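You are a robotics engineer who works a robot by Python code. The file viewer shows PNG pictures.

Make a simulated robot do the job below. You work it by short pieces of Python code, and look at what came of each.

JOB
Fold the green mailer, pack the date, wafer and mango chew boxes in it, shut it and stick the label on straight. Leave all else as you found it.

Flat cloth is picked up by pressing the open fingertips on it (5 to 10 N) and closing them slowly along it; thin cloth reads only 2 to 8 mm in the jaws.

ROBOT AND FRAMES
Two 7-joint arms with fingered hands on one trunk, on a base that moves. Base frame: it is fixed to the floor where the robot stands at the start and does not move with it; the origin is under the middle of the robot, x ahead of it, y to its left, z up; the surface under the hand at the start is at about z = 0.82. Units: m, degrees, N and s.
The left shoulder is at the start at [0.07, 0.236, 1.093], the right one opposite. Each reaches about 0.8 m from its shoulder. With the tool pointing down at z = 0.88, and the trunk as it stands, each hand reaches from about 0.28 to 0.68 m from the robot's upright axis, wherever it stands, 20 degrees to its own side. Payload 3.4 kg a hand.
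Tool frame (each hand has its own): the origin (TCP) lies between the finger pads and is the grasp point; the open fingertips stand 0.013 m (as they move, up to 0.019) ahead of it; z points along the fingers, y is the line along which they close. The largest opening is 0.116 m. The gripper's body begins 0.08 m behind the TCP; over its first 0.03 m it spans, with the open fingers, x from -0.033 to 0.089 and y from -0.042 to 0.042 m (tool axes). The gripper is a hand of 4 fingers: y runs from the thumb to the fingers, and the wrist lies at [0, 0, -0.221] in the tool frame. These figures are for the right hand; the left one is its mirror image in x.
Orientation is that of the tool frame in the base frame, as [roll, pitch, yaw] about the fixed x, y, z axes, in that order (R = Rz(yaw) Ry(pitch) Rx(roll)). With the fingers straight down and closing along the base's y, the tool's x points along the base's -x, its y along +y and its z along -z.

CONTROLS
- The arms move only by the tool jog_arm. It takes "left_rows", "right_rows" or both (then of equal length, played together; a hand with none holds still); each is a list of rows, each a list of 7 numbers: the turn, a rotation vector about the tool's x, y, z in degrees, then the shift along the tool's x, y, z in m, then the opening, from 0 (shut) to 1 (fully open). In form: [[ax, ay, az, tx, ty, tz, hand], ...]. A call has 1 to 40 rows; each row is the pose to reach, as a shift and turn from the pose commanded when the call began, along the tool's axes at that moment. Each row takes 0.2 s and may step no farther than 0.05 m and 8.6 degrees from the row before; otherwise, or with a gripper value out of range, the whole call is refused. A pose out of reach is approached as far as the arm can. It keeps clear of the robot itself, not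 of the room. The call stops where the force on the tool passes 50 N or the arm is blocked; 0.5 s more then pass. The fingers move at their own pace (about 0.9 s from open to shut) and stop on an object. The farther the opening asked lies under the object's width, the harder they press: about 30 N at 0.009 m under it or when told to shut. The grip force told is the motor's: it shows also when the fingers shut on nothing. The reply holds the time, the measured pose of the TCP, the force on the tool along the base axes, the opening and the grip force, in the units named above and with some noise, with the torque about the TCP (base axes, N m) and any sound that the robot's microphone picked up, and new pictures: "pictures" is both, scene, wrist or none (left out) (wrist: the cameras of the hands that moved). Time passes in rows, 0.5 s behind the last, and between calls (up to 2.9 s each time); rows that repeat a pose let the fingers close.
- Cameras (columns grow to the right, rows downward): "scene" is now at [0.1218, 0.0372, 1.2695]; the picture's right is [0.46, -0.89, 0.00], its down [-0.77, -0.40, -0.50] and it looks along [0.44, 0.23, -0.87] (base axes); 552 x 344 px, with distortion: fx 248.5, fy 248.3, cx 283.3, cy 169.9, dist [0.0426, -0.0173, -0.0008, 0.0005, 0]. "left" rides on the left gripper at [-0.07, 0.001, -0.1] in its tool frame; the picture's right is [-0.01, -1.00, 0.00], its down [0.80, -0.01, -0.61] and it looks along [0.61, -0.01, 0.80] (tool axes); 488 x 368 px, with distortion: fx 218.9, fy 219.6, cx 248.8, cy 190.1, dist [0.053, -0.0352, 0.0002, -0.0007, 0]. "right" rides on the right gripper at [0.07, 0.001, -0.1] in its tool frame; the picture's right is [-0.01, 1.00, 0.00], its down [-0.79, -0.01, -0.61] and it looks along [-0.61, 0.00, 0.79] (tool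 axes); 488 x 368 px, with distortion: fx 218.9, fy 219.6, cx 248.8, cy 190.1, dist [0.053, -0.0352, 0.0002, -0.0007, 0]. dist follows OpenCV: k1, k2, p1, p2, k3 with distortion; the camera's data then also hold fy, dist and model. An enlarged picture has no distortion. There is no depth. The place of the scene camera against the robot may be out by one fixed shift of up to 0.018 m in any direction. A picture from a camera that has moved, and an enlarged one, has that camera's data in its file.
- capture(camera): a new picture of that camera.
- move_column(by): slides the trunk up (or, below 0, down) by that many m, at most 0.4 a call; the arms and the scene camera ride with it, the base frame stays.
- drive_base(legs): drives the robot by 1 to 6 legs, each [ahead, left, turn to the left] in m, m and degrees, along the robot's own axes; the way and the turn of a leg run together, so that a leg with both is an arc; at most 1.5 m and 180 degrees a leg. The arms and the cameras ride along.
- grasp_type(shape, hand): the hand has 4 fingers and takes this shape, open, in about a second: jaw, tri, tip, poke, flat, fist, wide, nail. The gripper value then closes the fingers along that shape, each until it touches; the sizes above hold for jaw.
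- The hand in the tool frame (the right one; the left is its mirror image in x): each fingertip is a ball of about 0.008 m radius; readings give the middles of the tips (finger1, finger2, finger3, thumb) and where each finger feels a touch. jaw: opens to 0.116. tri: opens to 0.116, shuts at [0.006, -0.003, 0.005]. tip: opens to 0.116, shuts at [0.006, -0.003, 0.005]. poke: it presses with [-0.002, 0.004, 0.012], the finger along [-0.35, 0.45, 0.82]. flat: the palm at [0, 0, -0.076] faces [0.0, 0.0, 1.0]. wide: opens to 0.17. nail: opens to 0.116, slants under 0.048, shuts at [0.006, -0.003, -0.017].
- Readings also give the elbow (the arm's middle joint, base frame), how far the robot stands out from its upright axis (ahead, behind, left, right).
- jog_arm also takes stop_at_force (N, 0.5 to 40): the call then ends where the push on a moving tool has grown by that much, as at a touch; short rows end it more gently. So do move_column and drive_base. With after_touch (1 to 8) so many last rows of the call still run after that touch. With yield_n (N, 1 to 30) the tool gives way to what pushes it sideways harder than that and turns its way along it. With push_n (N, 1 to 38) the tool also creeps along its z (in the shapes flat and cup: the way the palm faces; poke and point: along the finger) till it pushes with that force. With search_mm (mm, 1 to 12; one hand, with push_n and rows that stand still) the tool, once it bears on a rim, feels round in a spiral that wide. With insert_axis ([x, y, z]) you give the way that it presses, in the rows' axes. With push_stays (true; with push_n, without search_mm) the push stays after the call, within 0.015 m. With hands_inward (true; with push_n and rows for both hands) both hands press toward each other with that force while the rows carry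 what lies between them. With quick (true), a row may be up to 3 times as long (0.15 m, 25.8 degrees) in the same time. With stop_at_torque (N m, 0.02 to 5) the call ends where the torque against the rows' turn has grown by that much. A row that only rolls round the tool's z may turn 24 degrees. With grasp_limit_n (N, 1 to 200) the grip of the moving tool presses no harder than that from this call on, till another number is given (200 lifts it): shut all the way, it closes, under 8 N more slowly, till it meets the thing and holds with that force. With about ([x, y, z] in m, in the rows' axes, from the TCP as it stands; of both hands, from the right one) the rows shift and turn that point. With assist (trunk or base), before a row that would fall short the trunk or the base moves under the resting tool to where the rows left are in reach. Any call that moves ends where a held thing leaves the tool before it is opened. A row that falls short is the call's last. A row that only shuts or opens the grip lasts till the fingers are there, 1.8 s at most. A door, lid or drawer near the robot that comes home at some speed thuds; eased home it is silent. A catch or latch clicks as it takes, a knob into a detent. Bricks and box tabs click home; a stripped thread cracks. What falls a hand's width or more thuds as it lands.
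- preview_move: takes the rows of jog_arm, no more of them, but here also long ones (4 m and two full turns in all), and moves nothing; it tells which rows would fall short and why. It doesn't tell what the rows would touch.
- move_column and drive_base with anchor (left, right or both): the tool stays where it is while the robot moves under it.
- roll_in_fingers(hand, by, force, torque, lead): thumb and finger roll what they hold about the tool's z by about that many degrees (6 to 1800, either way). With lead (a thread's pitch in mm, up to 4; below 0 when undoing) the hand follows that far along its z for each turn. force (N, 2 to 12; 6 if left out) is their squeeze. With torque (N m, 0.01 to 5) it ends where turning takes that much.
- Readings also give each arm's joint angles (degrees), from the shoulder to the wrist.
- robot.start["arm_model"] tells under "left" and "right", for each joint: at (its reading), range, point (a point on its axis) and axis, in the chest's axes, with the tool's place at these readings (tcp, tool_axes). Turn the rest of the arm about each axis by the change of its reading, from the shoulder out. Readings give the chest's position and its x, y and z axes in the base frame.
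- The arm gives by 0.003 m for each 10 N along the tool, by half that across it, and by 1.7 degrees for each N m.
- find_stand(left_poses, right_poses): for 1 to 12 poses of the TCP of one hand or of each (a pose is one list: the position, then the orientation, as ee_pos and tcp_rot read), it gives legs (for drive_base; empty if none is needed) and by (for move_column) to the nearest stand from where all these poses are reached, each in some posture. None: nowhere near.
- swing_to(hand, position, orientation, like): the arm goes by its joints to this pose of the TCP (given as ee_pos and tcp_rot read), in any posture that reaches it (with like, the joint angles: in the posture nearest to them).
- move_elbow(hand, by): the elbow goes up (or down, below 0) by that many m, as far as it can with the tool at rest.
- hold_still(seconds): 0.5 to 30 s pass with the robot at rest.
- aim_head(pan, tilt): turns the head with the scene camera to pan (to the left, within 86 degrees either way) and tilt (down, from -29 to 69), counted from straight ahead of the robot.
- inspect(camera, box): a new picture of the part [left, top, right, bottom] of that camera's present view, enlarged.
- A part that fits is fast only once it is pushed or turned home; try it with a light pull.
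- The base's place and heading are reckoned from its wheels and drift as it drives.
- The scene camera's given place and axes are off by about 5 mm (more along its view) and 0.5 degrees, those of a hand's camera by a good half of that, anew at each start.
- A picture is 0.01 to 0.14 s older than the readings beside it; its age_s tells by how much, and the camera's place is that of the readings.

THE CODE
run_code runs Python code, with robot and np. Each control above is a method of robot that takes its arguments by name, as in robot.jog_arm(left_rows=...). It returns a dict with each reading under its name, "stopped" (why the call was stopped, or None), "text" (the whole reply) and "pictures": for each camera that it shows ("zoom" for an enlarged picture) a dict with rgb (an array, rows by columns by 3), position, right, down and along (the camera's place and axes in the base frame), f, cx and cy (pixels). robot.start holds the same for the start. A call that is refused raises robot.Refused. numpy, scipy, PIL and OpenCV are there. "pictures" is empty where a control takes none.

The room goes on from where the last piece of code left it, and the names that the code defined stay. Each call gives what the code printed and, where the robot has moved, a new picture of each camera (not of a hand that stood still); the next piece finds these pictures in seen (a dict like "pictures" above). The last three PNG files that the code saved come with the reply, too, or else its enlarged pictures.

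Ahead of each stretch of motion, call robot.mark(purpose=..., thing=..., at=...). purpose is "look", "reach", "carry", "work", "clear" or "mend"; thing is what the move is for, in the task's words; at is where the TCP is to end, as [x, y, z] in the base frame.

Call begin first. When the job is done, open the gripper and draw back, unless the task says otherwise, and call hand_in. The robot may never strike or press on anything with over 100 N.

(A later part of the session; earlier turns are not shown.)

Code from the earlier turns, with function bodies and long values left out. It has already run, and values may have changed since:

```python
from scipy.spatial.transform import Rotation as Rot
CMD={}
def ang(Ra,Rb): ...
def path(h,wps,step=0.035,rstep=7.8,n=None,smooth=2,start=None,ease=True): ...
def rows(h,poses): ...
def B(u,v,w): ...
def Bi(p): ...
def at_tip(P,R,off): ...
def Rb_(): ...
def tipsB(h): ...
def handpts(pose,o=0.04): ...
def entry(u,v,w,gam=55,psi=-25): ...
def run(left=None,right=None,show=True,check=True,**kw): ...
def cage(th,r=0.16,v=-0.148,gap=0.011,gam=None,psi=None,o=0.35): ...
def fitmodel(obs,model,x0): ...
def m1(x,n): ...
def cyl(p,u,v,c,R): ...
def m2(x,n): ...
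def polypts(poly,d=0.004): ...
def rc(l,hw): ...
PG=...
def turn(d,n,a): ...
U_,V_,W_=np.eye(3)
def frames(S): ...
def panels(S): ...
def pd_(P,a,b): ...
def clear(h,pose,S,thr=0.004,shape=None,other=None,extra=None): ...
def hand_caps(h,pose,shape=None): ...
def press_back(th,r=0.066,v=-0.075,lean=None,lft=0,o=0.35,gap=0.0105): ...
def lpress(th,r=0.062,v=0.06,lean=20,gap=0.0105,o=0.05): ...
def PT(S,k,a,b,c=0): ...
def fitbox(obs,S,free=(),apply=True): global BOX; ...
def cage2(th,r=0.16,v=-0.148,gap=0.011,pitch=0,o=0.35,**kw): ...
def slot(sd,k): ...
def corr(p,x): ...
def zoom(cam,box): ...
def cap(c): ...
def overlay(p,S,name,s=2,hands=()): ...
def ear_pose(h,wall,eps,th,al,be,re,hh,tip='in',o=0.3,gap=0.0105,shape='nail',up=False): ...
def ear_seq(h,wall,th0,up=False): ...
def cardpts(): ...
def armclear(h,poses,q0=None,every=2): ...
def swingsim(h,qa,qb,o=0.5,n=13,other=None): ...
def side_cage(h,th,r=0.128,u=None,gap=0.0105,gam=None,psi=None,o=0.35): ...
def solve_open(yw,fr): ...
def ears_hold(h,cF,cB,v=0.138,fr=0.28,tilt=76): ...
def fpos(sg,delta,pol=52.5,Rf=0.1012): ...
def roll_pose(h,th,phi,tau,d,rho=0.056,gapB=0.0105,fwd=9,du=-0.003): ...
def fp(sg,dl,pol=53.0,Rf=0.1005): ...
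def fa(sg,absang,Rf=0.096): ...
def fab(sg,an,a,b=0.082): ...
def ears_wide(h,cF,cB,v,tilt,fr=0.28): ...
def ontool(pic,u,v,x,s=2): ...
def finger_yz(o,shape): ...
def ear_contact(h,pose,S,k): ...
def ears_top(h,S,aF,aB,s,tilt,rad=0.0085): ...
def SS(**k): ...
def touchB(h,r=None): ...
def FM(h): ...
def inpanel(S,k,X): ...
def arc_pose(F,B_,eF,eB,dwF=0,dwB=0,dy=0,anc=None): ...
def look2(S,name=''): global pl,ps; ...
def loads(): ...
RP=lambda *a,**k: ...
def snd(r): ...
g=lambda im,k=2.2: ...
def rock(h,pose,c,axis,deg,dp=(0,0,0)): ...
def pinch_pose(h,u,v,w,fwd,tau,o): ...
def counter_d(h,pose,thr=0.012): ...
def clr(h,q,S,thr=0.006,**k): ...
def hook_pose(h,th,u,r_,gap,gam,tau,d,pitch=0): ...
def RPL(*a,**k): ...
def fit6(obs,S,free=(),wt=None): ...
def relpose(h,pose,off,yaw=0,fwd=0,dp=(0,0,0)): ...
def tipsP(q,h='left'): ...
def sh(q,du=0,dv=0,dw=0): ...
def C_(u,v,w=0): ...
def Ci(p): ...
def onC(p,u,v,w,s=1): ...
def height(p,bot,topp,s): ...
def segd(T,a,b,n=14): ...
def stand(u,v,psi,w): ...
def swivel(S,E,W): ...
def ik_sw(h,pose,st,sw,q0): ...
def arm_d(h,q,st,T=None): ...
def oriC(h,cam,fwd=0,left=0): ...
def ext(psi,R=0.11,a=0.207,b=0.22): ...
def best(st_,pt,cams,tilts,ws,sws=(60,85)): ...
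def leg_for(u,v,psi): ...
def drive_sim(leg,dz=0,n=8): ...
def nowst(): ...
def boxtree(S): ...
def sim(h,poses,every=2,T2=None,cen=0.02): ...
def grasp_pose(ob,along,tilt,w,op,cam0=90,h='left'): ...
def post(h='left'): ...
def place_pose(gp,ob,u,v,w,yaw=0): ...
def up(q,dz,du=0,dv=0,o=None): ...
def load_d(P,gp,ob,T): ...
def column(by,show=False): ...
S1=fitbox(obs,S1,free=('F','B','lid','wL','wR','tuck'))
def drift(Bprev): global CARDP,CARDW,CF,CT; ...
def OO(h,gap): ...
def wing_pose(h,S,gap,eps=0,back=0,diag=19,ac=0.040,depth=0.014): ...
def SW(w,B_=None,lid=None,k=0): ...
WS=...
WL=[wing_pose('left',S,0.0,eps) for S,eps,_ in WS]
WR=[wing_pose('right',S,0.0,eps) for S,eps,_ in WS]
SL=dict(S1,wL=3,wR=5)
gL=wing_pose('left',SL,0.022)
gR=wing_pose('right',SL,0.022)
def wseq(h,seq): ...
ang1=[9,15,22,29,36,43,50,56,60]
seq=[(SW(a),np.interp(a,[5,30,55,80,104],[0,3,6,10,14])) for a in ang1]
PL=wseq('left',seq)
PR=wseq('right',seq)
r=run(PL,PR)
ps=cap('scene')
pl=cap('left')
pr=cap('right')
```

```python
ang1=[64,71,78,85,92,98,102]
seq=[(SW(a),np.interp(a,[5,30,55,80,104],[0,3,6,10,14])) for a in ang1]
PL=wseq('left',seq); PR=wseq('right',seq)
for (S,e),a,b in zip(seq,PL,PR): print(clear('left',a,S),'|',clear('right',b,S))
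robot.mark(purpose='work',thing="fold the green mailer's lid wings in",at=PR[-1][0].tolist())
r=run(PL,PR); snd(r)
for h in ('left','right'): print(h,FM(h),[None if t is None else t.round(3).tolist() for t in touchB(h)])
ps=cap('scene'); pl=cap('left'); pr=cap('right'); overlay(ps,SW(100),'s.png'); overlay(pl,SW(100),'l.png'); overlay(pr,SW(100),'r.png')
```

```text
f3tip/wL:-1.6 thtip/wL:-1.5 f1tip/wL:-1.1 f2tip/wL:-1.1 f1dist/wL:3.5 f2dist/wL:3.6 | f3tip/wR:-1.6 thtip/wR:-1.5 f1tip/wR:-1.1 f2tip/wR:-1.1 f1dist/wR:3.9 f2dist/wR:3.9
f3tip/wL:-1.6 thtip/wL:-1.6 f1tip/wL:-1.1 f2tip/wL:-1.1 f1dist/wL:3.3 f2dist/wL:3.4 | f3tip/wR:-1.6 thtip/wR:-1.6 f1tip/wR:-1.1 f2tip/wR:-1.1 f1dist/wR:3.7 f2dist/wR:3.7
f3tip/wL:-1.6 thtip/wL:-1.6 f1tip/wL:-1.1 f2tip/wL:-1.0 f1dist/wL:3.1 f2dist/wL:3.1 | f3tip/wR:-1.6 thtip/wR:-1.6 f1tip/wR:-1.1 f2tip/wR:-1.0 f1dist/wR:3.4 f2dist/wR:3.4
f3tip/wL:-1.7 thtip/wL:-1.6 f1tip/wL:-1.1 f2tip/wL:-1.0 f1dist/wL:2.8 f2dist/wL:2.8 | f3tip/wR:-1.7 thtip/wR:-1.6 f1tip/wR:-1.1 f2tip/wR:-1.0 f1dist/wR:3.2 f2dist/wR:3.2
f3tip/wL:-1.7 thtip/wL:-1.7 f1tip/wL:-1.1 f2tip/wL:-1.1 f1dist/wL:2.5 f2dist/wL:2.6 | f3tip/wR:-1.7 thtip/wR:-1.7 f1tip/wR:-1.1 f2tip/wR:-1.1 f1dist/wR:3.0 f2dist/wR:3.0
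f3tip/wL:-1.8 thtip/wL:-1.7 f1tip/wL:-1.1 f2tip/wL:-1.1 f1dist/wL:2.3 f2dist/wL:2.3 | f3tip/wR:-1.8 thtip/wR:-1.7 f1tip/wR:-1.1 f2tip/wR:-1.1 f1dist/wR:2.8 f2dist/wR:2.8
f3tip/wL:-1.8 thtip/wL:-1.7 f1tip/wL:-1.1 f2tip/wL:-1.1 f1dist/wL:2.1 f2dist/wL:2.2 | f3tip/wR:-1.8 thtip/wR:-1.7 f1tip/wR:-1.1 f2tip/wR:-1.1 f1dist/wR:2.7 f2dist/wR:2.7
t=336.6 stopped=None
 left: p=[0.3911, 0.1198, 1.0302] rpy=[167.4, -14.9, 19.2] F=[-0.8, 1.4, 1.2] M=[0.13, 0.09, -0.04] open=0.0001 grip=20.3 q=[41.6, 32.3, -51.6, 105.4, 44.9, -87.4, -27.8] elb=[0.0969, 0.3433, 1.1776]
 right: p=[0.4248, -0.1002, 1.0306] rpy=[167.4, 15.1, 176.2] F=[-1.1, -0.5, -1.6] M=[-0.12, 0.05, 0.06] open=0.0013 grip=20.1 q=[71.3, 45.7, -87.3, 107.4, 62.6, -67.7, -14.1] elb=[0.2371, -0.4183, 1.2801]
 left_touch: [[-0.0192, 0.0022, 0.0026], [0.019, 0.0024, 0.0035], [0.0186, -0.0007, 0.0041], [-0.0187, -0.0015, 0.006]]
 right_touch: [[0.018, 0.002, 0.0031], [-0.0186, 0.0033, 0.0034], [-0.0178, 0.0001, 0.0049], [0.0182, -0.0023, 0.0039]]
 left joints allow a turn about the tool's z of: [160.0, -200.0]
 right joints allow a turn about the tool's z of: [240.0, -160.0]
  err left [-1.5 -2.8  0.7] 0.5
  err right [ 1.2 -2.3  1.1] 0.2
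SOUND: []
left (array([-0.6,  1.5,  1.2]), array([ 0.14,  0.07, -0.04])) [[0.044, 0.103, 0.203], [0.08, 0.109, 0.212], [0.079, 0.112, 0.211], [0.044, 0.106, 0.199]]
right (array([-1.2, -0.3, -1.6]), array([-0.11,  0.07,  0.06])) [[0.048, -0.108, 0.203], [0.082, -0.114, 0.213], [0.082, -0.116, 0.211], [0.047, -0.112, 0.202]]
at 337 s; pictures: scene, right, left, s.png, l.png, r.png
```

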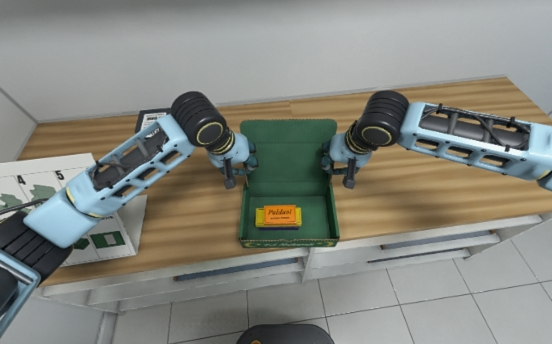

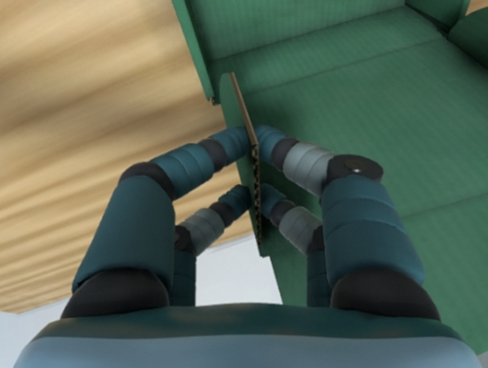

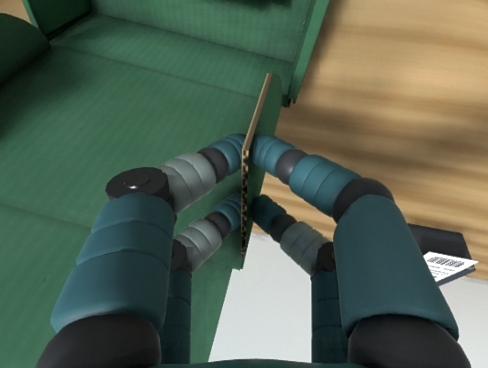

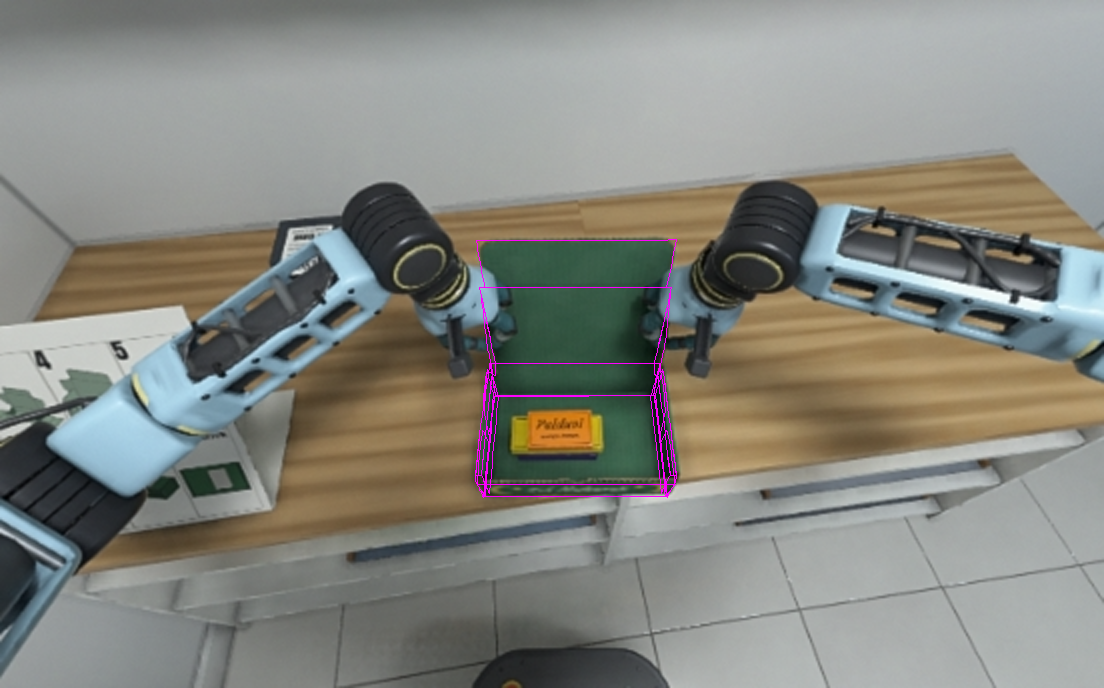

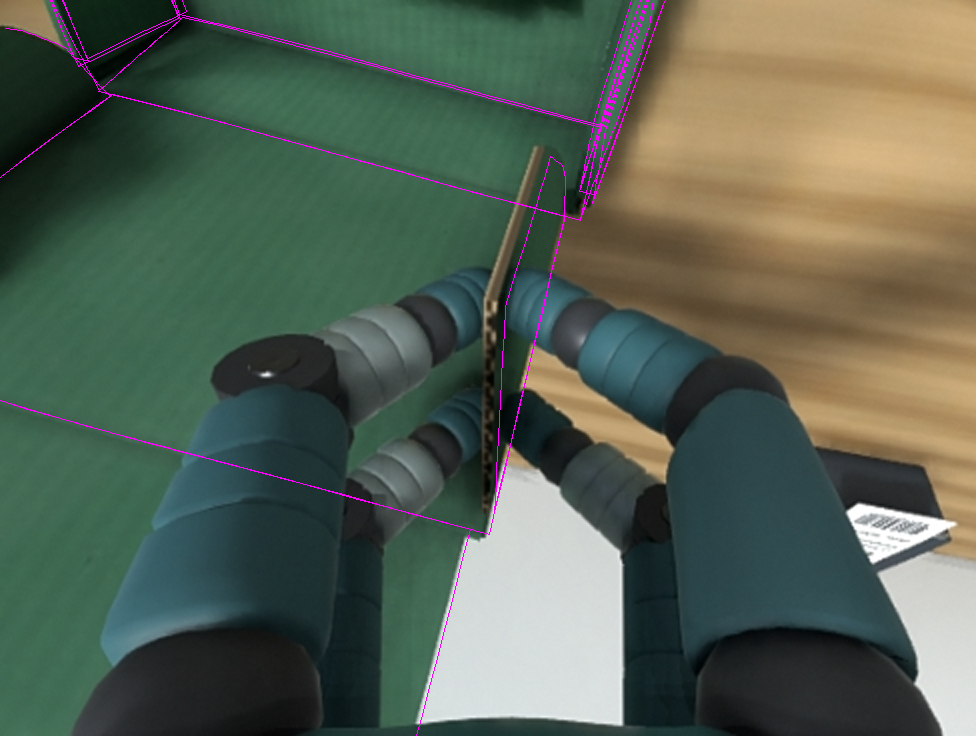

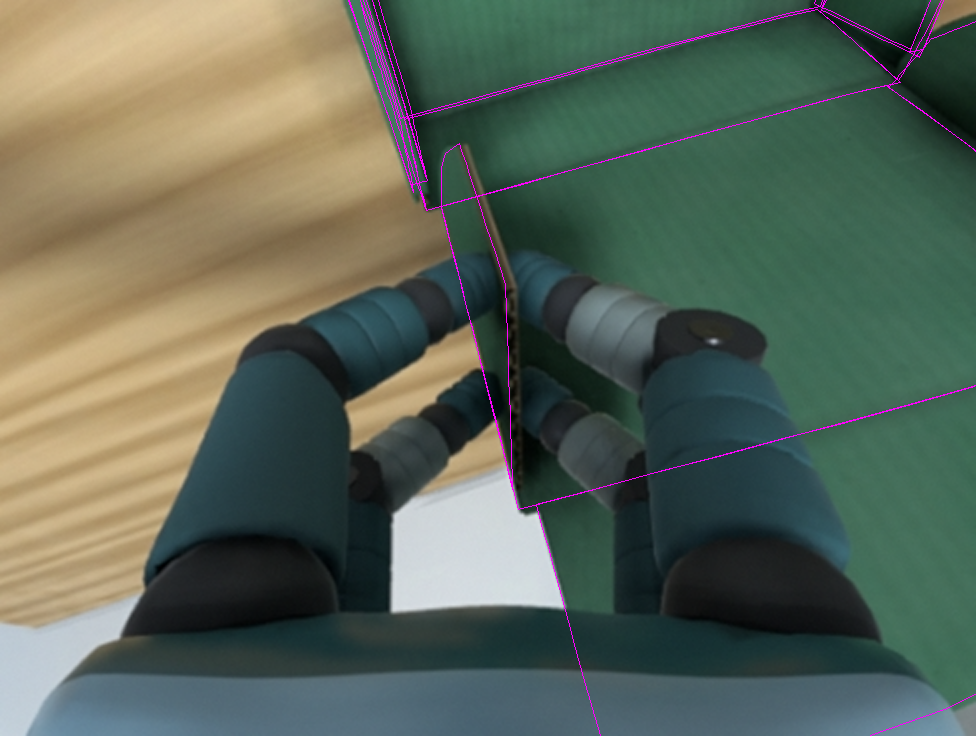

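```python
key=[(80.5,5.4,14),(84,12,16),(88,30,18),(88,44,20),(88,57,22)]
tot=np.array([k[0]+k[1] for k in key])
def lidseq(ts,w=102):
    return [(SW(w,np.interp(t,tot,[k[0] for k in key]),np.interp(t,tot,[k[1] for k in key])),np.interp(t,tot,[k[2] for k in key])) for t in ts]
seq=lidseq([88,93,99,105,111,117,123,129,135,140,143,145])
PL=wseq('left',seq); PR=wseq('right',seq)
for (S,e),a,b in zip(seq,PL,PR):
    f=lambda s:' '.join(x for x in s.split() if '/w' not in x)
    S2=dict(S,wL=-60,wR=-60)
    print(round(S['B']+S['lid']),clear('left',a,S2,0.012),'|',clear('right',b,S2,0.012))
print(robot.preview_move(left_rows=rows('left',PL),right_rows=rows('right',PR))['text'][:300])
sim('left',PL,3); sim('right',PR,3)
print(PG['wing'].min(0),PG['wing'].max(0))
W_out=PG['wing']; 
for a in (0.0,0.01,0.02,0.03,0.04,0.05,0.06,0.068):
    m=np.abs(W_out[:,0]-a)<0.002
    if m.any(): print(a,W_out[m,1].min().round(3),W_out[m,1].max().round(3))
```

```text
88 f2tip/lid:10.8 | f2tip/lid:10.7
93 f2tip/lid:10.8 | f2tip/lid:10.8
99 f2tip/lid:10.9 | f2tip/lid:10.8
105 f2tip/lid:10.9 | f2tip/lid:10.9
111 f2tip/lid:10.9 | f2tip/lid:10.9
117 f2tip/lid:11.0 | f2tip/lid:10.9
123 f2tip/lid:11.0 | f2tip/lid:11.0
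129 f2tip/lid:11.1 | f2tip/lid:11.0
135 f2tip/lid:11.1 | f2tip/lid:11.1
140 f2tip/lid:11.2 | f2tip/lid:11.1
143 f2tip/lid:11.2 | f2tip/lid:11.1
145 thdist/sL:8.2 thdist/iL:8.3 thdist/oL:8.3 thdist/eFL:9.2 thtip/iL:10.6 thtip/sL:10.6 f2tip/lid:11.2 | thdist/oR:7.9 thdist/sR:7.9 thdist/iR:8.1 thdist/eFR:8.8 thtip/iR:10.6 thtip/sR:10.6 f2tip/lid:11.1
every row is in reach
left fingertips at the last pose, as now bent (base frame): [[0.285, 0.096, 0.923], [0.295, 0.103, 0.959], [0.295, 0.116, 0.956], [0.287, 0.107, 0.919]]
right fingertips at the last pose, as now bent (base frame): [[0.314, -0.104, 0.923], [0.325, -0.108, 0.959], [0.329, -0.12, 
0 [0.095 0.096 0.208] [40, 35, -52, 108, 44, -84, -26] e 0 sw 55 card [222, 221, 281, 257] 
3 [0.053 0.103 0.193] [26, 46, -57, 126, 20, -69, -15] e 0 sw 58 card [263, 251, 290, 252] 
6 [0.019 0.109 0.165] [9, 50, -61, 128, -21, -53, 0] e 0 sw 53 card [308, 279, 295, 249] 
9 [-0.001  0.113  0.131] [-4, 46, -61, 114, -69, -43, 28] e 0 sw 46 card [337, 278, 276, 244] 
11 [-0.005  0.113  0.12 ] [-4, 44, -63, 107, -83, -45, 39] e 0 sw 45 card [337, 271, 267, 242] 
0 [ 0.058 -0.124  0.208] [70, 47, -87, 110, 59, -66, -12] e 0 sw -84 card [783, 573, 563, 494] 
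3 [ 0.016 -0.117  0.193] [58, 56, -90, 127, 23, -61, 5] e 0 sw -82 card [783, 589, 579, 494] 
6 [-0.019 -0.111  0.165] [38, 57, -92, 129, -23, -59, 21] e 0 sw -75 card [783, 597, 587, 494] 
9 [-0.039 -0.108  0.131] [22, 53, -92, 115, -63, -59, 38] e 0 sw -69 card [783, 594, 584, 491] 
11 [-0.043 -0.107  0.12 ] [18, 50, -91, 108, -73, -60, 44] e 0 sw -68 card [783, 592, 582, 490] 
[0.    0.002] [0.069 0.154]
0.0 0.002 0.154
0.01 0.005 0.151
0.02 0.008 0.147
0.03 0.015 0.144
0.04 0.026 0.141
0.05 0.037 0.137
0.06 0.054 0.133
0.068 0.066 0.131
at 337 s; pictures: scene
```

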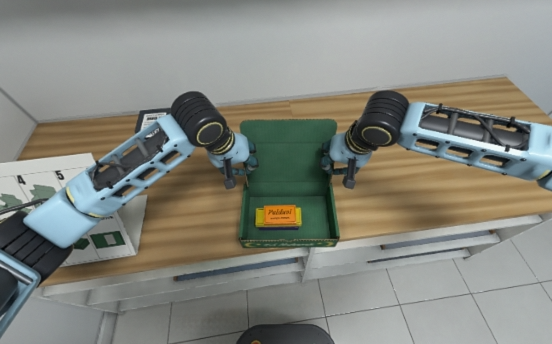

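```python
robot.mark(purpose='work',thing="shut the green mailer's lid, wings inside",at=PR[-1][0].tolist())
r=run(PL[:6],PR[:6]); snd(r)
for h in ('left','right'): print(h,FM(h),[None if t is None else t.round(3).tolist() for t in touchB(h)])
Sx=seq[5][0]
ps=cap('scene'); pl=cap('left'); pr=cap('right'); overlay(ps,Sx,'s.png'); overlay(pl,Sx,'l.png'); overlay(pr,Sx,'r.png')
```

```text
t=338.4 stopped=None
 left: p=[0.319, 0.1125, 0.9961] rpy=[154.9, -45.3, 23.7] F=[0.8, -1.0, 2.0] M=[0.21, 0.15, -0.04] open=0.0002 grip=20.0 q=[13.2, 49.1, -58.9, 130.0, -6.5, -59.6, -7.8] elb=[-0.0256, 0.3914, 1.1534]
 right: p=[0.3517, -0.111, 0.9961] rpy=[154.8, 45.1, 172.0] F=[0.3, 0.9, -1.6] M=[-0.24, 0.03, 0.03] open=0.0013 grip=19.7 q=[51.2, 58.1, -98.2, 131.2, -6.6, -60.3, 18.4] elb=[0.1736, -0.4709, 1.236]
 left_touch: [[-0.0176, 0.0022, 0.0034], [0.0193, 0.0027, 0.0043], [0.0179, 0.0007, 0.0037], [-0.0192, -0.0023, 0.005]]
 right_touch: [[0.0175, 0.0017, 0.0039], [-0.0185, 0.0043, 0.0028], [-0.0173, 0.0013, 0.0042], [0.0184, -0.0022, 0.0055]]
 left joints allow a turn about the tool's z of: [230.0, -180.0]
 right joints allow a turn about the tool's z of: [250.0, -220.0]
  err left [-1.  -0.2  0.8] 0.4
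  err right [ 0.7 -2.6  0.8] 0.3
SOUND: []
left (array([ 0.7, -1.1,  2. ]), array([ 0.23,  0.12, -0.04])) [[-0.021, 0.105, 0.162], [0.004, 0.112, 0.188], [0.003, 0.113, 0.187], [-0.021, 0.109, 0.159]]
right (array([ 0.4,  0.8, -1.6]), array([-0.23,  0.06,  0.03])) [[-0.02, -0.108, 0.162], [0.004, -0.113, 0.189], [0.004, -0.115, 0.186], [-0.019, -0.112, 0.159]]
at 338 s; pictures: scene, right, left, s.png, l.png, r.png
```

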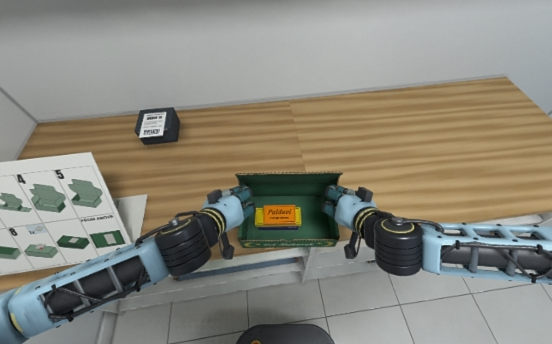

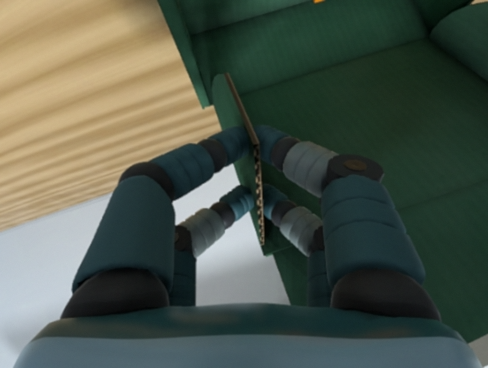

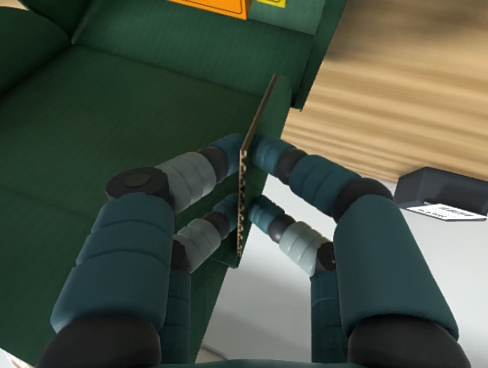

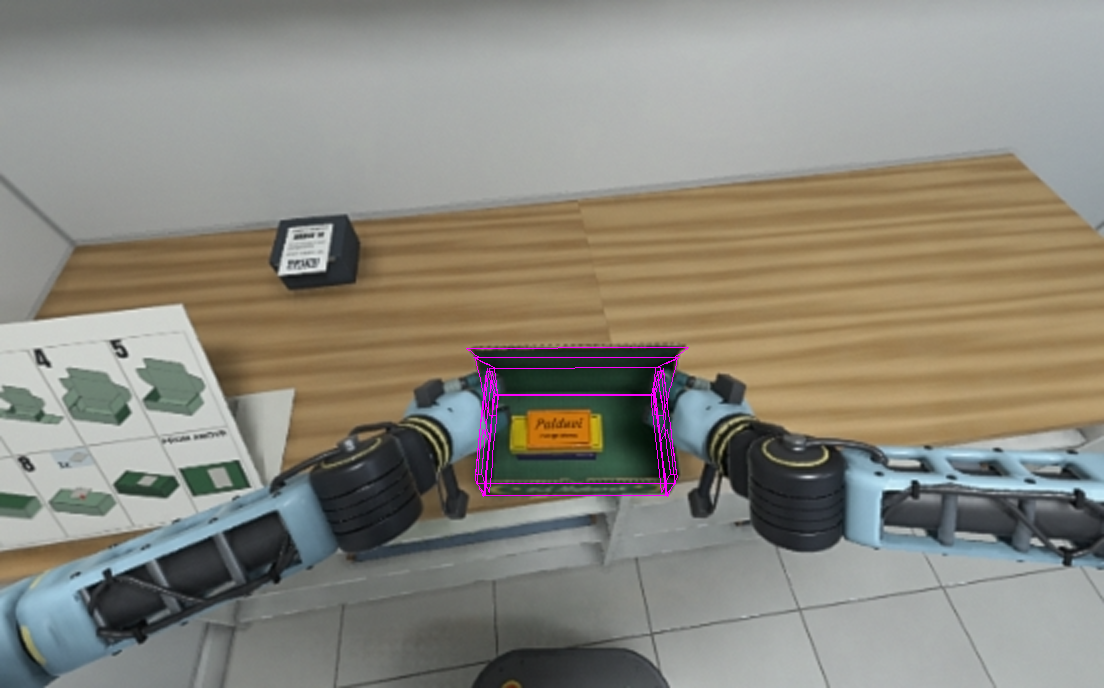

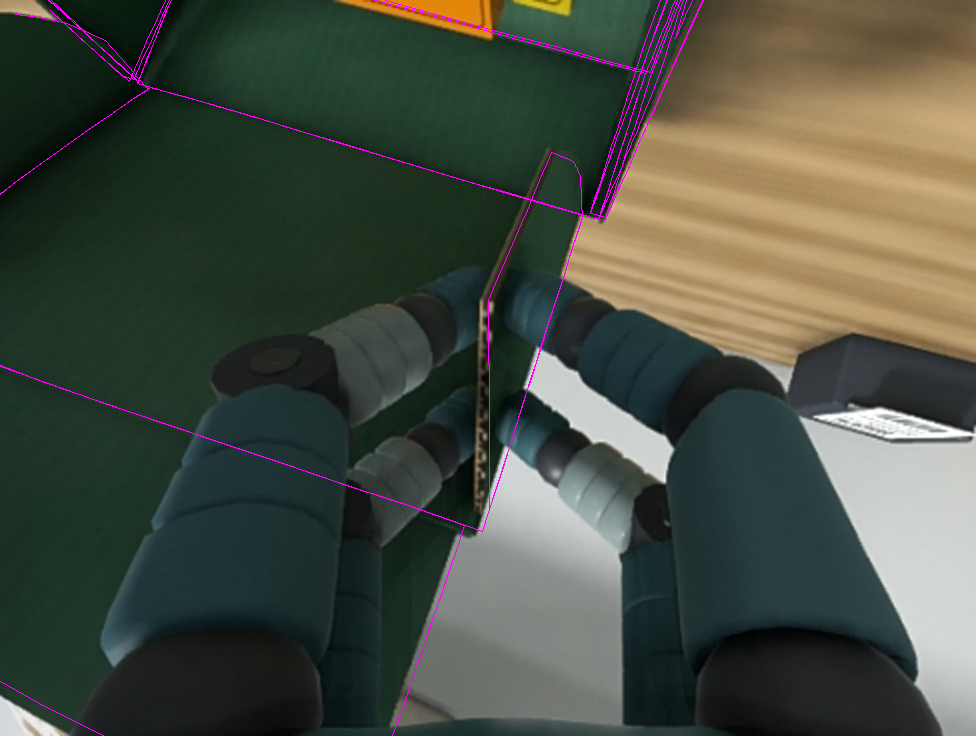

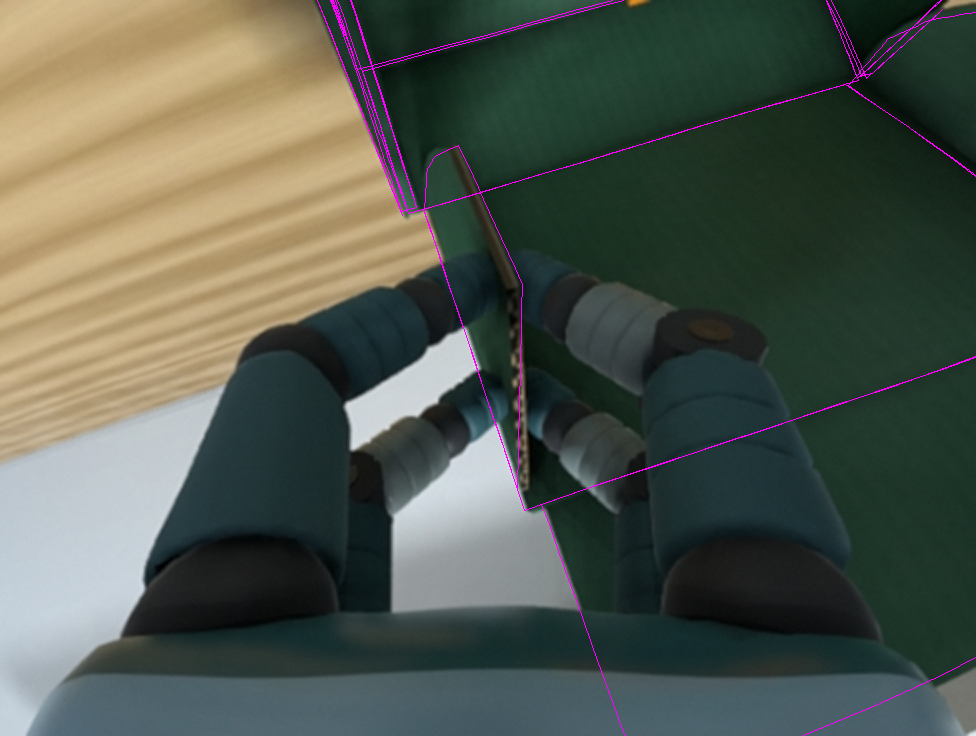

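```python
r=run(PL[6:],PR[6:]); snd(r)
for h in ('left','right'): print(h,FM(h),[None if t is None else t.round(3).tolist() for t in touchB(h)])
Sx=seq[-1][0]
ps=cap('scene'); pl=cap('left'); pr=cap('right'); overlay(ps,Sx,'s.png'); overlay(pl,Sx,'l.png'); overlay(pr,Sx,'r.png')
```

```text
t=340.2 stopped=None
 left: p=[0.2872, 0.107, 0.9396] rpy=[128.0, -71.0, 43.4] F=[0.8, 0.3, 1.3] M=[0.15, 0.08, 0.15] open=0.0001 grip=19.6 q=[-6.3, 43.4, -60.6, 108.2, -82.7, -43.1, 36.6] elb=[-0.0941, 0.3585, 1.1284]
 right: p=[0.3168, -0.1148, 0.94] rpy=[126.6, 71.1, 150.7] F=[0.6, -0.7, -1.0] M=[-0.13, 0.03, -0.07] open=0.0018 grip=19.9 q=[30.6, 49.6, -104.9, 108.9, -68.4, -67.5, 46.6] elb=[0.1354, -0.4484, 1.1703]
 left_touch: [[-0.0172, 0.0019, 0.0028], [0.0187, 0.0034, 0.0033], [0.0181, -0.0014, 0.0035], [-0.0188, -0.0017, 0.0057]]
 right_touch: [[0.0181, 0.0021, 0.0016], [-0.0193, 0.0039, 0.0035], [-0.0177, 0.0, 0.005], [0.0192, -0.0016, 0.0049]]
 left joints allow a turn about the tool's z of: [210.0, -130.0]
 right joints allow a turn about the tool's z of: [130.0, -230.0]
  err left [ 1.3 -1.2  0.1] 0.5
  err right [-0.3 -1.4  0.5] 0.5
SOUND: []
left (array([0.8, 0.2, 1.3]), array([0.16, 0.06, 0.15])) [[-0.046, 0.105, 0.103], [-0.037, 0.11, 0.137], [-0.036, 0.114, 0.136], [-0.043, 0.107, 0.1]]
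right (array([ 0.5, -0.8, -1. ]), array([-0.12,  0.05, -0.07])) [[-0.049, -0.107, 0.103], [-0.038, -0.112, 0.139], [-0.036, -0.115, 0.136], [-0.046, -0.109, 0.1]]
at 340 s; pictures: scene, right, left, s.png, l.png, r.png
```

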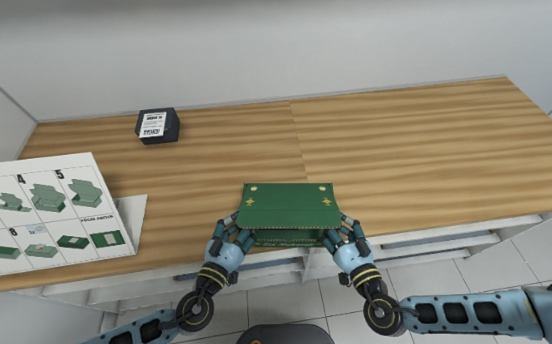

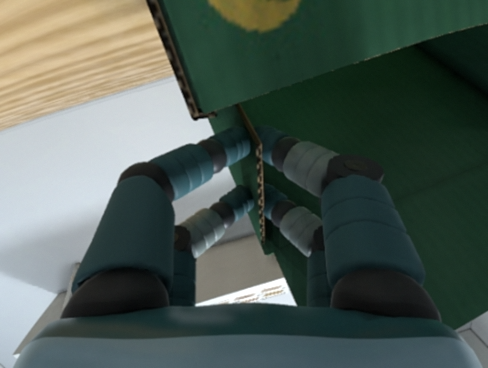

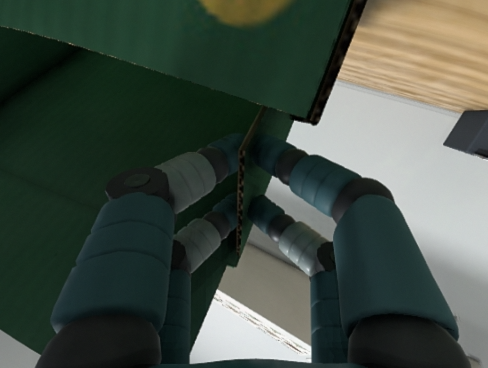

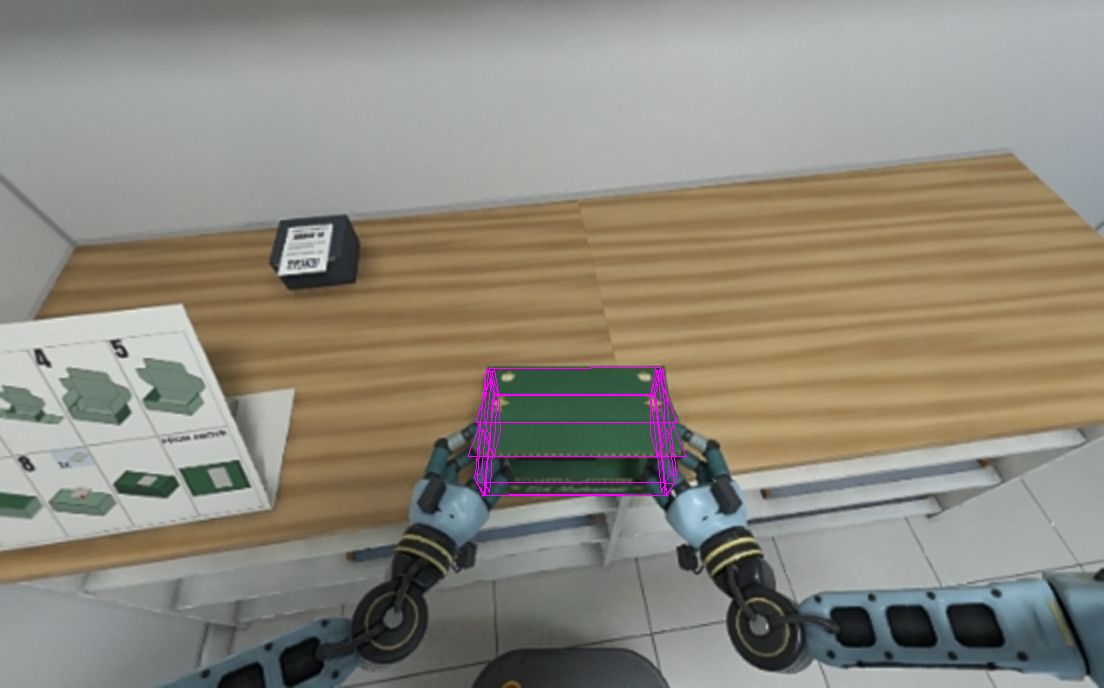

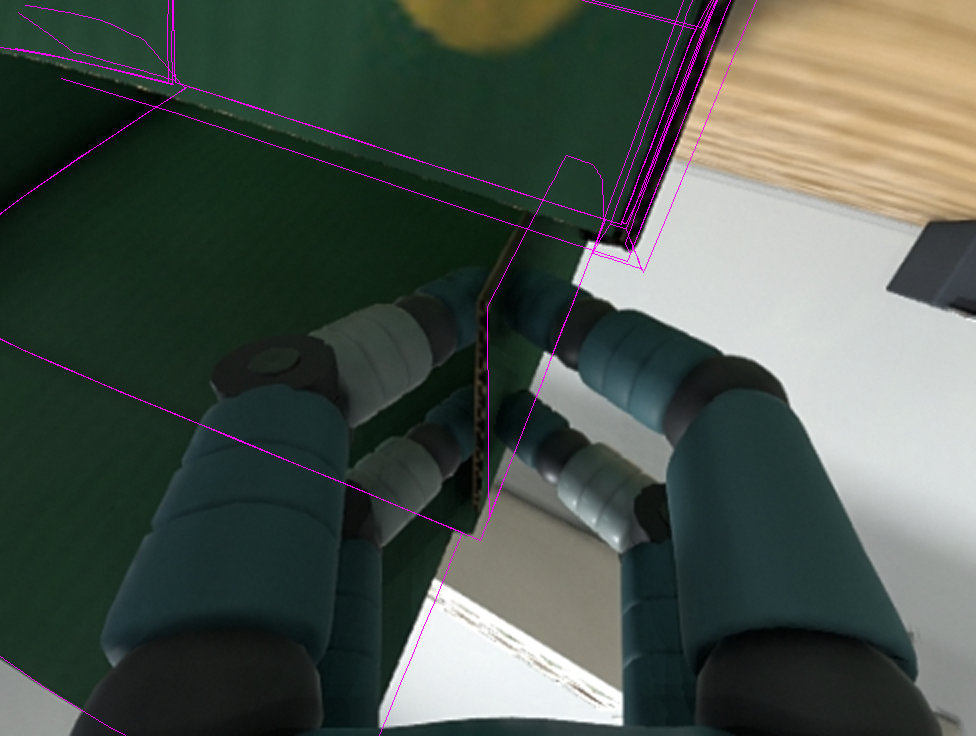

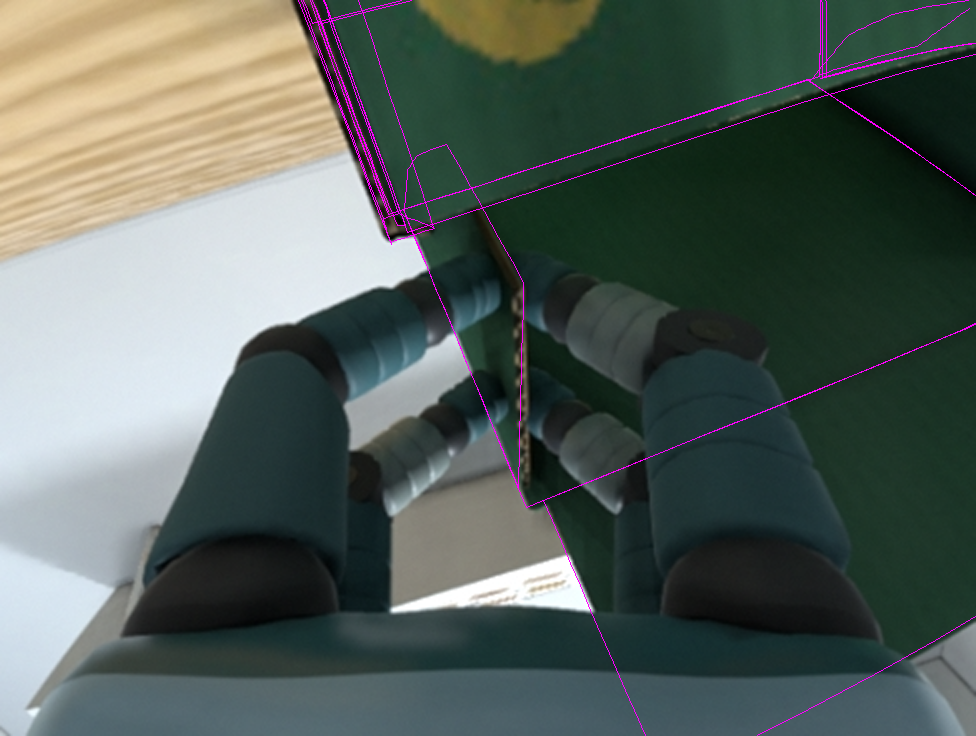

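```python
def SS(lid,tuck=-2,w=91,B_=88): return dict(S1,B=B_,lid=lid,tuck=tuck,wL=w,wR=w)
def tuck_pose(h,S,gap,psi=25,back=0,a=0.046,v=0.095,tw=0):
    o,d,e,n,_=frames(S)['tuck']; sv=-1 if h=='right' else 1
    z=-sv*V_*np.cos(np.radians(psi))+n*np.sin(np.radians(psi))
    cam=d.copy()
    if tw:
        y=np.cross(z,cam); Q=Rot.from_rotvec(n*np.radians(tw)).as_matrix(); z=Q@z; cam=Q@cam
    x=cam*(1 if h=='right' else -1); R=Rb_()@np.array([x,np.cross(z,x),z]).T
    c=o+a*d+sv*v*V_+sv*back*V_
    return (at_tip(B(*c),R,[0,0,0.004]),R,OO(h,gap))
T_=PG['tuck']
for a in (0.0,0.02,0.04,0.05,0.06,0.066,0.072):
    m=np.abs(T_[:,0]-a)<0.002
    if m.any(): print(a,T_[m,1].min().round(3),T_[m,1].max().round(3))
for lid in (45,52):
  for psi in (15,22,30):
    for t in (0,60,75,82,90):
        S=SS(lid,t); q=tuck_pose('right',S,0,psi)
        PN=dict(S); 
        s=clear('right',q,S,0.004)
        caps=hand_caps('right',q); P=panels(S)
        dd={k:round(1000*min(pd_(P[k],a,b)-r-0.0015 for n,a,b,r in caps)) for k in ('wR','lid','F','oR')}
        print(lid,psi,t,dd,'wrist',Bi(q[0]-0.221*q[1][:,2]).round(3))
```

```text
0.0 -0.113 0.113
0.02 -0.113 0.113
0.04 -0.113 0.113
0.05 -0.113 0.113
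0.06 -0.111 0.111
0.066 -0.107 0.108
0.072 -0.1 0.1
45 15 0 {'wR': 27, 'lid': 19, 'F': 109, 'oR': 105} wrist [-0.015 -0.312  0.27 ]
45 15 60 {'wR': 5, 'lid': 19, 'F': 65, 'oR': 63} wrist [-0.084 -0.312  0.243]
45 15 75 {'wR': -4, 'lid': 19, 'F': 54, 'oR': 50} wrist [-0.094 -0.312  0.227]
45 15 82 {'wR': -7, 'lid': 18, 'F': 52, 'oR': 45} wrist [-0.097 -0.312  0.218]
45 15 90 {'wR': -10, 'lid': 17, 'F': 52, 'oR': 40} wrist [-0.099 -0.312  0.208]
45 22 0 {'wR': 26, 'lid': 18, 'F': 114, 'oR': 110} wrist [ 0.004 -0.304  0.288]
45 22 60 {'wR': 7, 'lid': 18, 'F': 71, 'oR': 69} wrist [-0.09  -0.304  0.268]
45 22 75 {'wR': 0, 'lid': 18, 'F': 59, 'oR': 56} wrist [-0.106 -0.304  0.25 ]
45 22 82 {'wR': -4, 'lid': 18, 'F': 56, 'oR': 50} wrist [-0.112 -0.304  0.239]
45 22 90 {'wR': -8, 'lid': 17, 'F': 54, 'oR': 45} wrist [-0.117 -0.304  0.227]
45 30 0 {'wR': 25, 'lid': 18, 'F': 121, 'oR': 115} wrist [ 0.025 -0.29   0.307]
45 30 60 {'wR': 10, 'lid': 18, 'F': 79, 'oR': 77} wrist [-0.096 -0.29   0.296]
45 30 75 {'wR': 3, 'lid': 18, 'F': 65, 'oR': 62} wrist [-0.12  -0.29   0.274]
45 30 82 {'wR': -1, 'lid': 18, 'F': 61, 'oR': 57} wrist [-0.128 -0.29   0.262]
45 30 90 {'wR': -5, 'lid': 17, 'F': 57, 'oR': 51} wrist [-0.136 -0.29   0.248]
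52 15 0 {'wR': 27, 'lid': 19, 'F': 89, 'oR': 86} wrist [-0.037 -0.312  0.257]
52 15 60 {'wR': 5, 'lid': 19, 'F': 45, 'oR': 43} wrist [-0.103 -0.312  0.221]
52 15 75 {'wR': -4, 'lid': 19, 'F': 35, 'oR': 31} wrist [-0.111 -0.312  0.204]
52 15 82 {'wR': -7, 'lid': 18, 'F': 33, 'oR': 27} wrist [-0.113 -0.312  0.195]
52 15 90 {'wR': -10, 'lid': 17, 'F': 35, 'oR': 24} wrist [-0.114 -0.312  0.185]
52 22 0 {'wR': 26, 'lid': 18, 'F': 94, 'oR': 91} wrist [-0.021 -0.304  0.277]
52 22 60 {'wR': 7, 'lid': 18, 'F': 51, 'oR': 50} wrist [-0.112 -0.304  0.246]
52 22 75 {'wR': 0, 'lid': 18, 'F': 39, 'oR': 37} wrist [-0.126 -0.304  0.225]
52 22 82 {'wR': -4, 'lid': 18, 'F': 37, 'oR': 32} wrist [-0.13  -0.304  0.214]
52 22 90 {'wR': -8, 'lid': 17, 'F': 36, 'oR': 28} wrist [-0.134 -0.304  0.201]
52 30 0 {'wR': 25, 'lid': 18, 'F': 100, 'oR': 97} wrist [-0.003 -0.29   0.298]
52 30 60 {'wR': 10, 'lid': 18, 'F': 58, 'oR': 57} wrist [-0.121 -0.29   0.272]
52 30 75 {'wR': 3, 'lid': 18, 'F': 45, 'oR': 43} wrist [-0.142 -0.29   0.248]
52 30 82 {'wR': -1, 'lid': 18, 'F': 41, 'oR': 38} wrist [-0.149 -0.29   0.235]
52 30 90 {'wR': -5, 'lid': 17, 'F': 39, 'oR': 33} wrist [-0.155 -0.29   0.22 ]
at 340 s; pictures: none, as the robot has not moved
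```

```python
def tuck_pose(S,gap,tw=45,eps=10,back=0,v=-0.06,cs=1,edge=0.011):
    o,d,e,n,_=frames(S)['tuck']; t=np.radians(tw)
    z0=np.cos(t)*V_-np.sin(t)*d; x=cs*(np.cos(t)*d+np.sin(t)*V_)
    z=z0*np.cos(np.radians(eps))+n*np.sin(np.radians(eps)); R=Rb_()@np.array([x,np.cross(z,x),z]).T
    c=o+(0.073-edge-0.019*np.cos(t))*d+v*V_-back*z0
    return (at_tip(B(*c),R,[0,0,0.004]),R,OO('right',gap))
def Lgrip(S,a=0.042,b=0.066,cs=1,v=0,lift=0,h='right'):
    F=frames(S); o,d,e,n,_=F['tuck']; o2,d2,e2,n2,_=F['lid']
    A=o+a*d-0.0095*n+v*V_; Bk=o-b*d2-(0.0095+lift)*n2+v*V_
    return two_tip(A,Bk,cs,h)
def two_tip(A,Bk,cs=1,h='right'):
    y=(Bk-A); L=np.linalg.norm(y); y=y/L; z=np.cross(V_,y); z=z if z[2]<0 else -z
    x=cs*V_*(1 if h=='right' else -1); R=Rb_()@np.array([x,np.cross(z,x),z]).T
    return (at_tip(B(*(A+Bk)/2),R,[0,0,0.005]),R,OO(h,L-0.016))
q0=CMD['right']
for cs in (1,-1):
  for tw in (30,45):
    print('cs',cs,'tw',tw,'turn from now',round(ang(q0[1],tuck_pose(SS(50),0,tw,0,cs=cs)[1])),'turn to L',round(ang(tuck_pose(SS(48,88),0,tw,22,cs=cs)[1],Lgrip(SS(55,104),cs=cs)[1])))
    for t,eps in ((0,0),(45,10),(75,18),(90,22)):
        S=SS(48,t); q=tuck_pose(S,0,tw,eps,cs=cs)
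        caps=hand_caps('right',q); P=panels(S)
        dd={k:round(1000*min(pd_(P[k],a,b)-r-0.0015 for n,a,b,r in caps)) for k in ('wR','lid','F','oR')}
        print('  ',t,dd,'wrist',Bi(q[0]-0.221*q[1][:,2]).round(3),clear('right',q,dict(S,tuck=-90),0.01))
    pre=tuck_pose(SS(50),0.05,tw,0,0.05,cs=cs)
    mid=(B(-0.11,-0.17,0.14),q0[1],0.3)
    P=path('right',[mid,pre,tuck_pose(SS(50),0,tw,0,cs=cs)]+[tuck_pose(SS(48,t),0,tw,e,cs=cs) for t,e in ((20,5),(45,10),(70,17),(90,22))]+[Lgrip(SS(50,100),cs=cs,lift=0.02),Lgrip(SS(70,104),cs=cs)],step=0.06,rstep=16)
    print(len(P),robot.preview_move(right_rows=rows('right',P))['text'].split('\n')[0][:400])
```

```text
cs 1 tw 30 turn from now 108 turn to L 120
   0 {'wR': 50, 'lid': 20, 'F': 105, 'oR': 107} wrist [-0.146 -0.255  0.301] 
   45 {'wR': 27, 'lid': 19, 'F': 67, 'oR': 69} wrist [-0.189 -0.252  0.227] 
   75 {'wR': 4, 'lid': 19, 'F': 34, 'oR': 45} wrist [-0.199 -0.245  0.172] f3prox/wR:4.3 f3dist/wR:7.1
   90 {'wR': -6, 'lid': 19, 'F': 23, 'oR': 28} wrist [-0.197 -0.241  0.142] f3prox/wR:-6.2 f3dist/wR:-3.2
25 every row is in reach
cs 1 tw 45 turn from now 101 turn to L 116
   0 {'wR': 53, 'lid': 26, 'F': 115, 'oR': 118} wrist [-0.182 -0.219  0.335] 
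   45 {'wR': 41, 'lid': 25, 'F': 67, 'oR': 71} wrist [-0.238 -0.217  0.226] 
   75 {'wR': 14, 'lid': 24, 'F': 30, 'oR': 44} wrist [-0.239 -0.211  0.147] 
   90 {'wR': 0, 'lid': 24, 'F': 14, 'oR': 31} wrist [-0.229 -0.208  0.108] f3prox/wR:0.3 f3dist/wR:3.1
24 right hand would fall short: row 7, 8 (row 7: joint 4 at its end (1 is at the shoulder); short by 0.016 m and 12.0 degrees; another posture of the arm reaches the last pose; with assist the robot looks for a place from which the rows are in reach)
cs -1 tw 30 turn from now 91 turn to L 120
   0 {'wR': 50, 'lid': 20, 'F': 105, 'oR': 107} wrist [-0.146 -0.255  0.301] 
   45 {'wR': 27, 'lid': 19, 'F': 67, 'oR': 69} wrist [-0.189 -0.252  0.227] 
   75 {'wR': 4, 'lid': 19, 'F': 34, 'oR': 45} wrist [-0.199 -0.245  0.172] f1prox/wR:4.3 f1dist/wR:7.1
   90 {'wR': -6, 'lid': 19, 'F': 23, 'oR': 28} wrist [-0.197 -0.241  0.142] f1prox/wR:-6.2 f1dist/wR:-3.2
24 right hand would fall short: row 19, 20, 21, 22, 23, 24 (row 19: the arm would meet the robot's body; short by 0.012 m and 20.0 degrees; another posture of the arm reaches the last pose; with assist the robot looks for a place from which the rows are in reach)
cs -1 tw 45 turn from now 91 turn to L 116
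   0 {'wR': 53, 'lid': 26, 'F': 115, 'oR': 118} wrist [-0.182 -0.219  0.335] 
   45 {'wR': 41, 'lid': 25, 'F': 67, 'oR': 71} wrist [-0.238 -0.217  0.226] 
   75 {'wR': 14, 'lid': 24, 'F': 30, 'oR': 44} wrist [-0.239 -0.211  0.147] 
   90 {'wR': 0, 'lid': 24, 'F': 14, 'oR': 31} wrist [-0.229 -0.208  0.108] f1prox/wR:0.3 f1dist/wR:3.1
23 every row is in reach
at 340 s; pictures: scene
```

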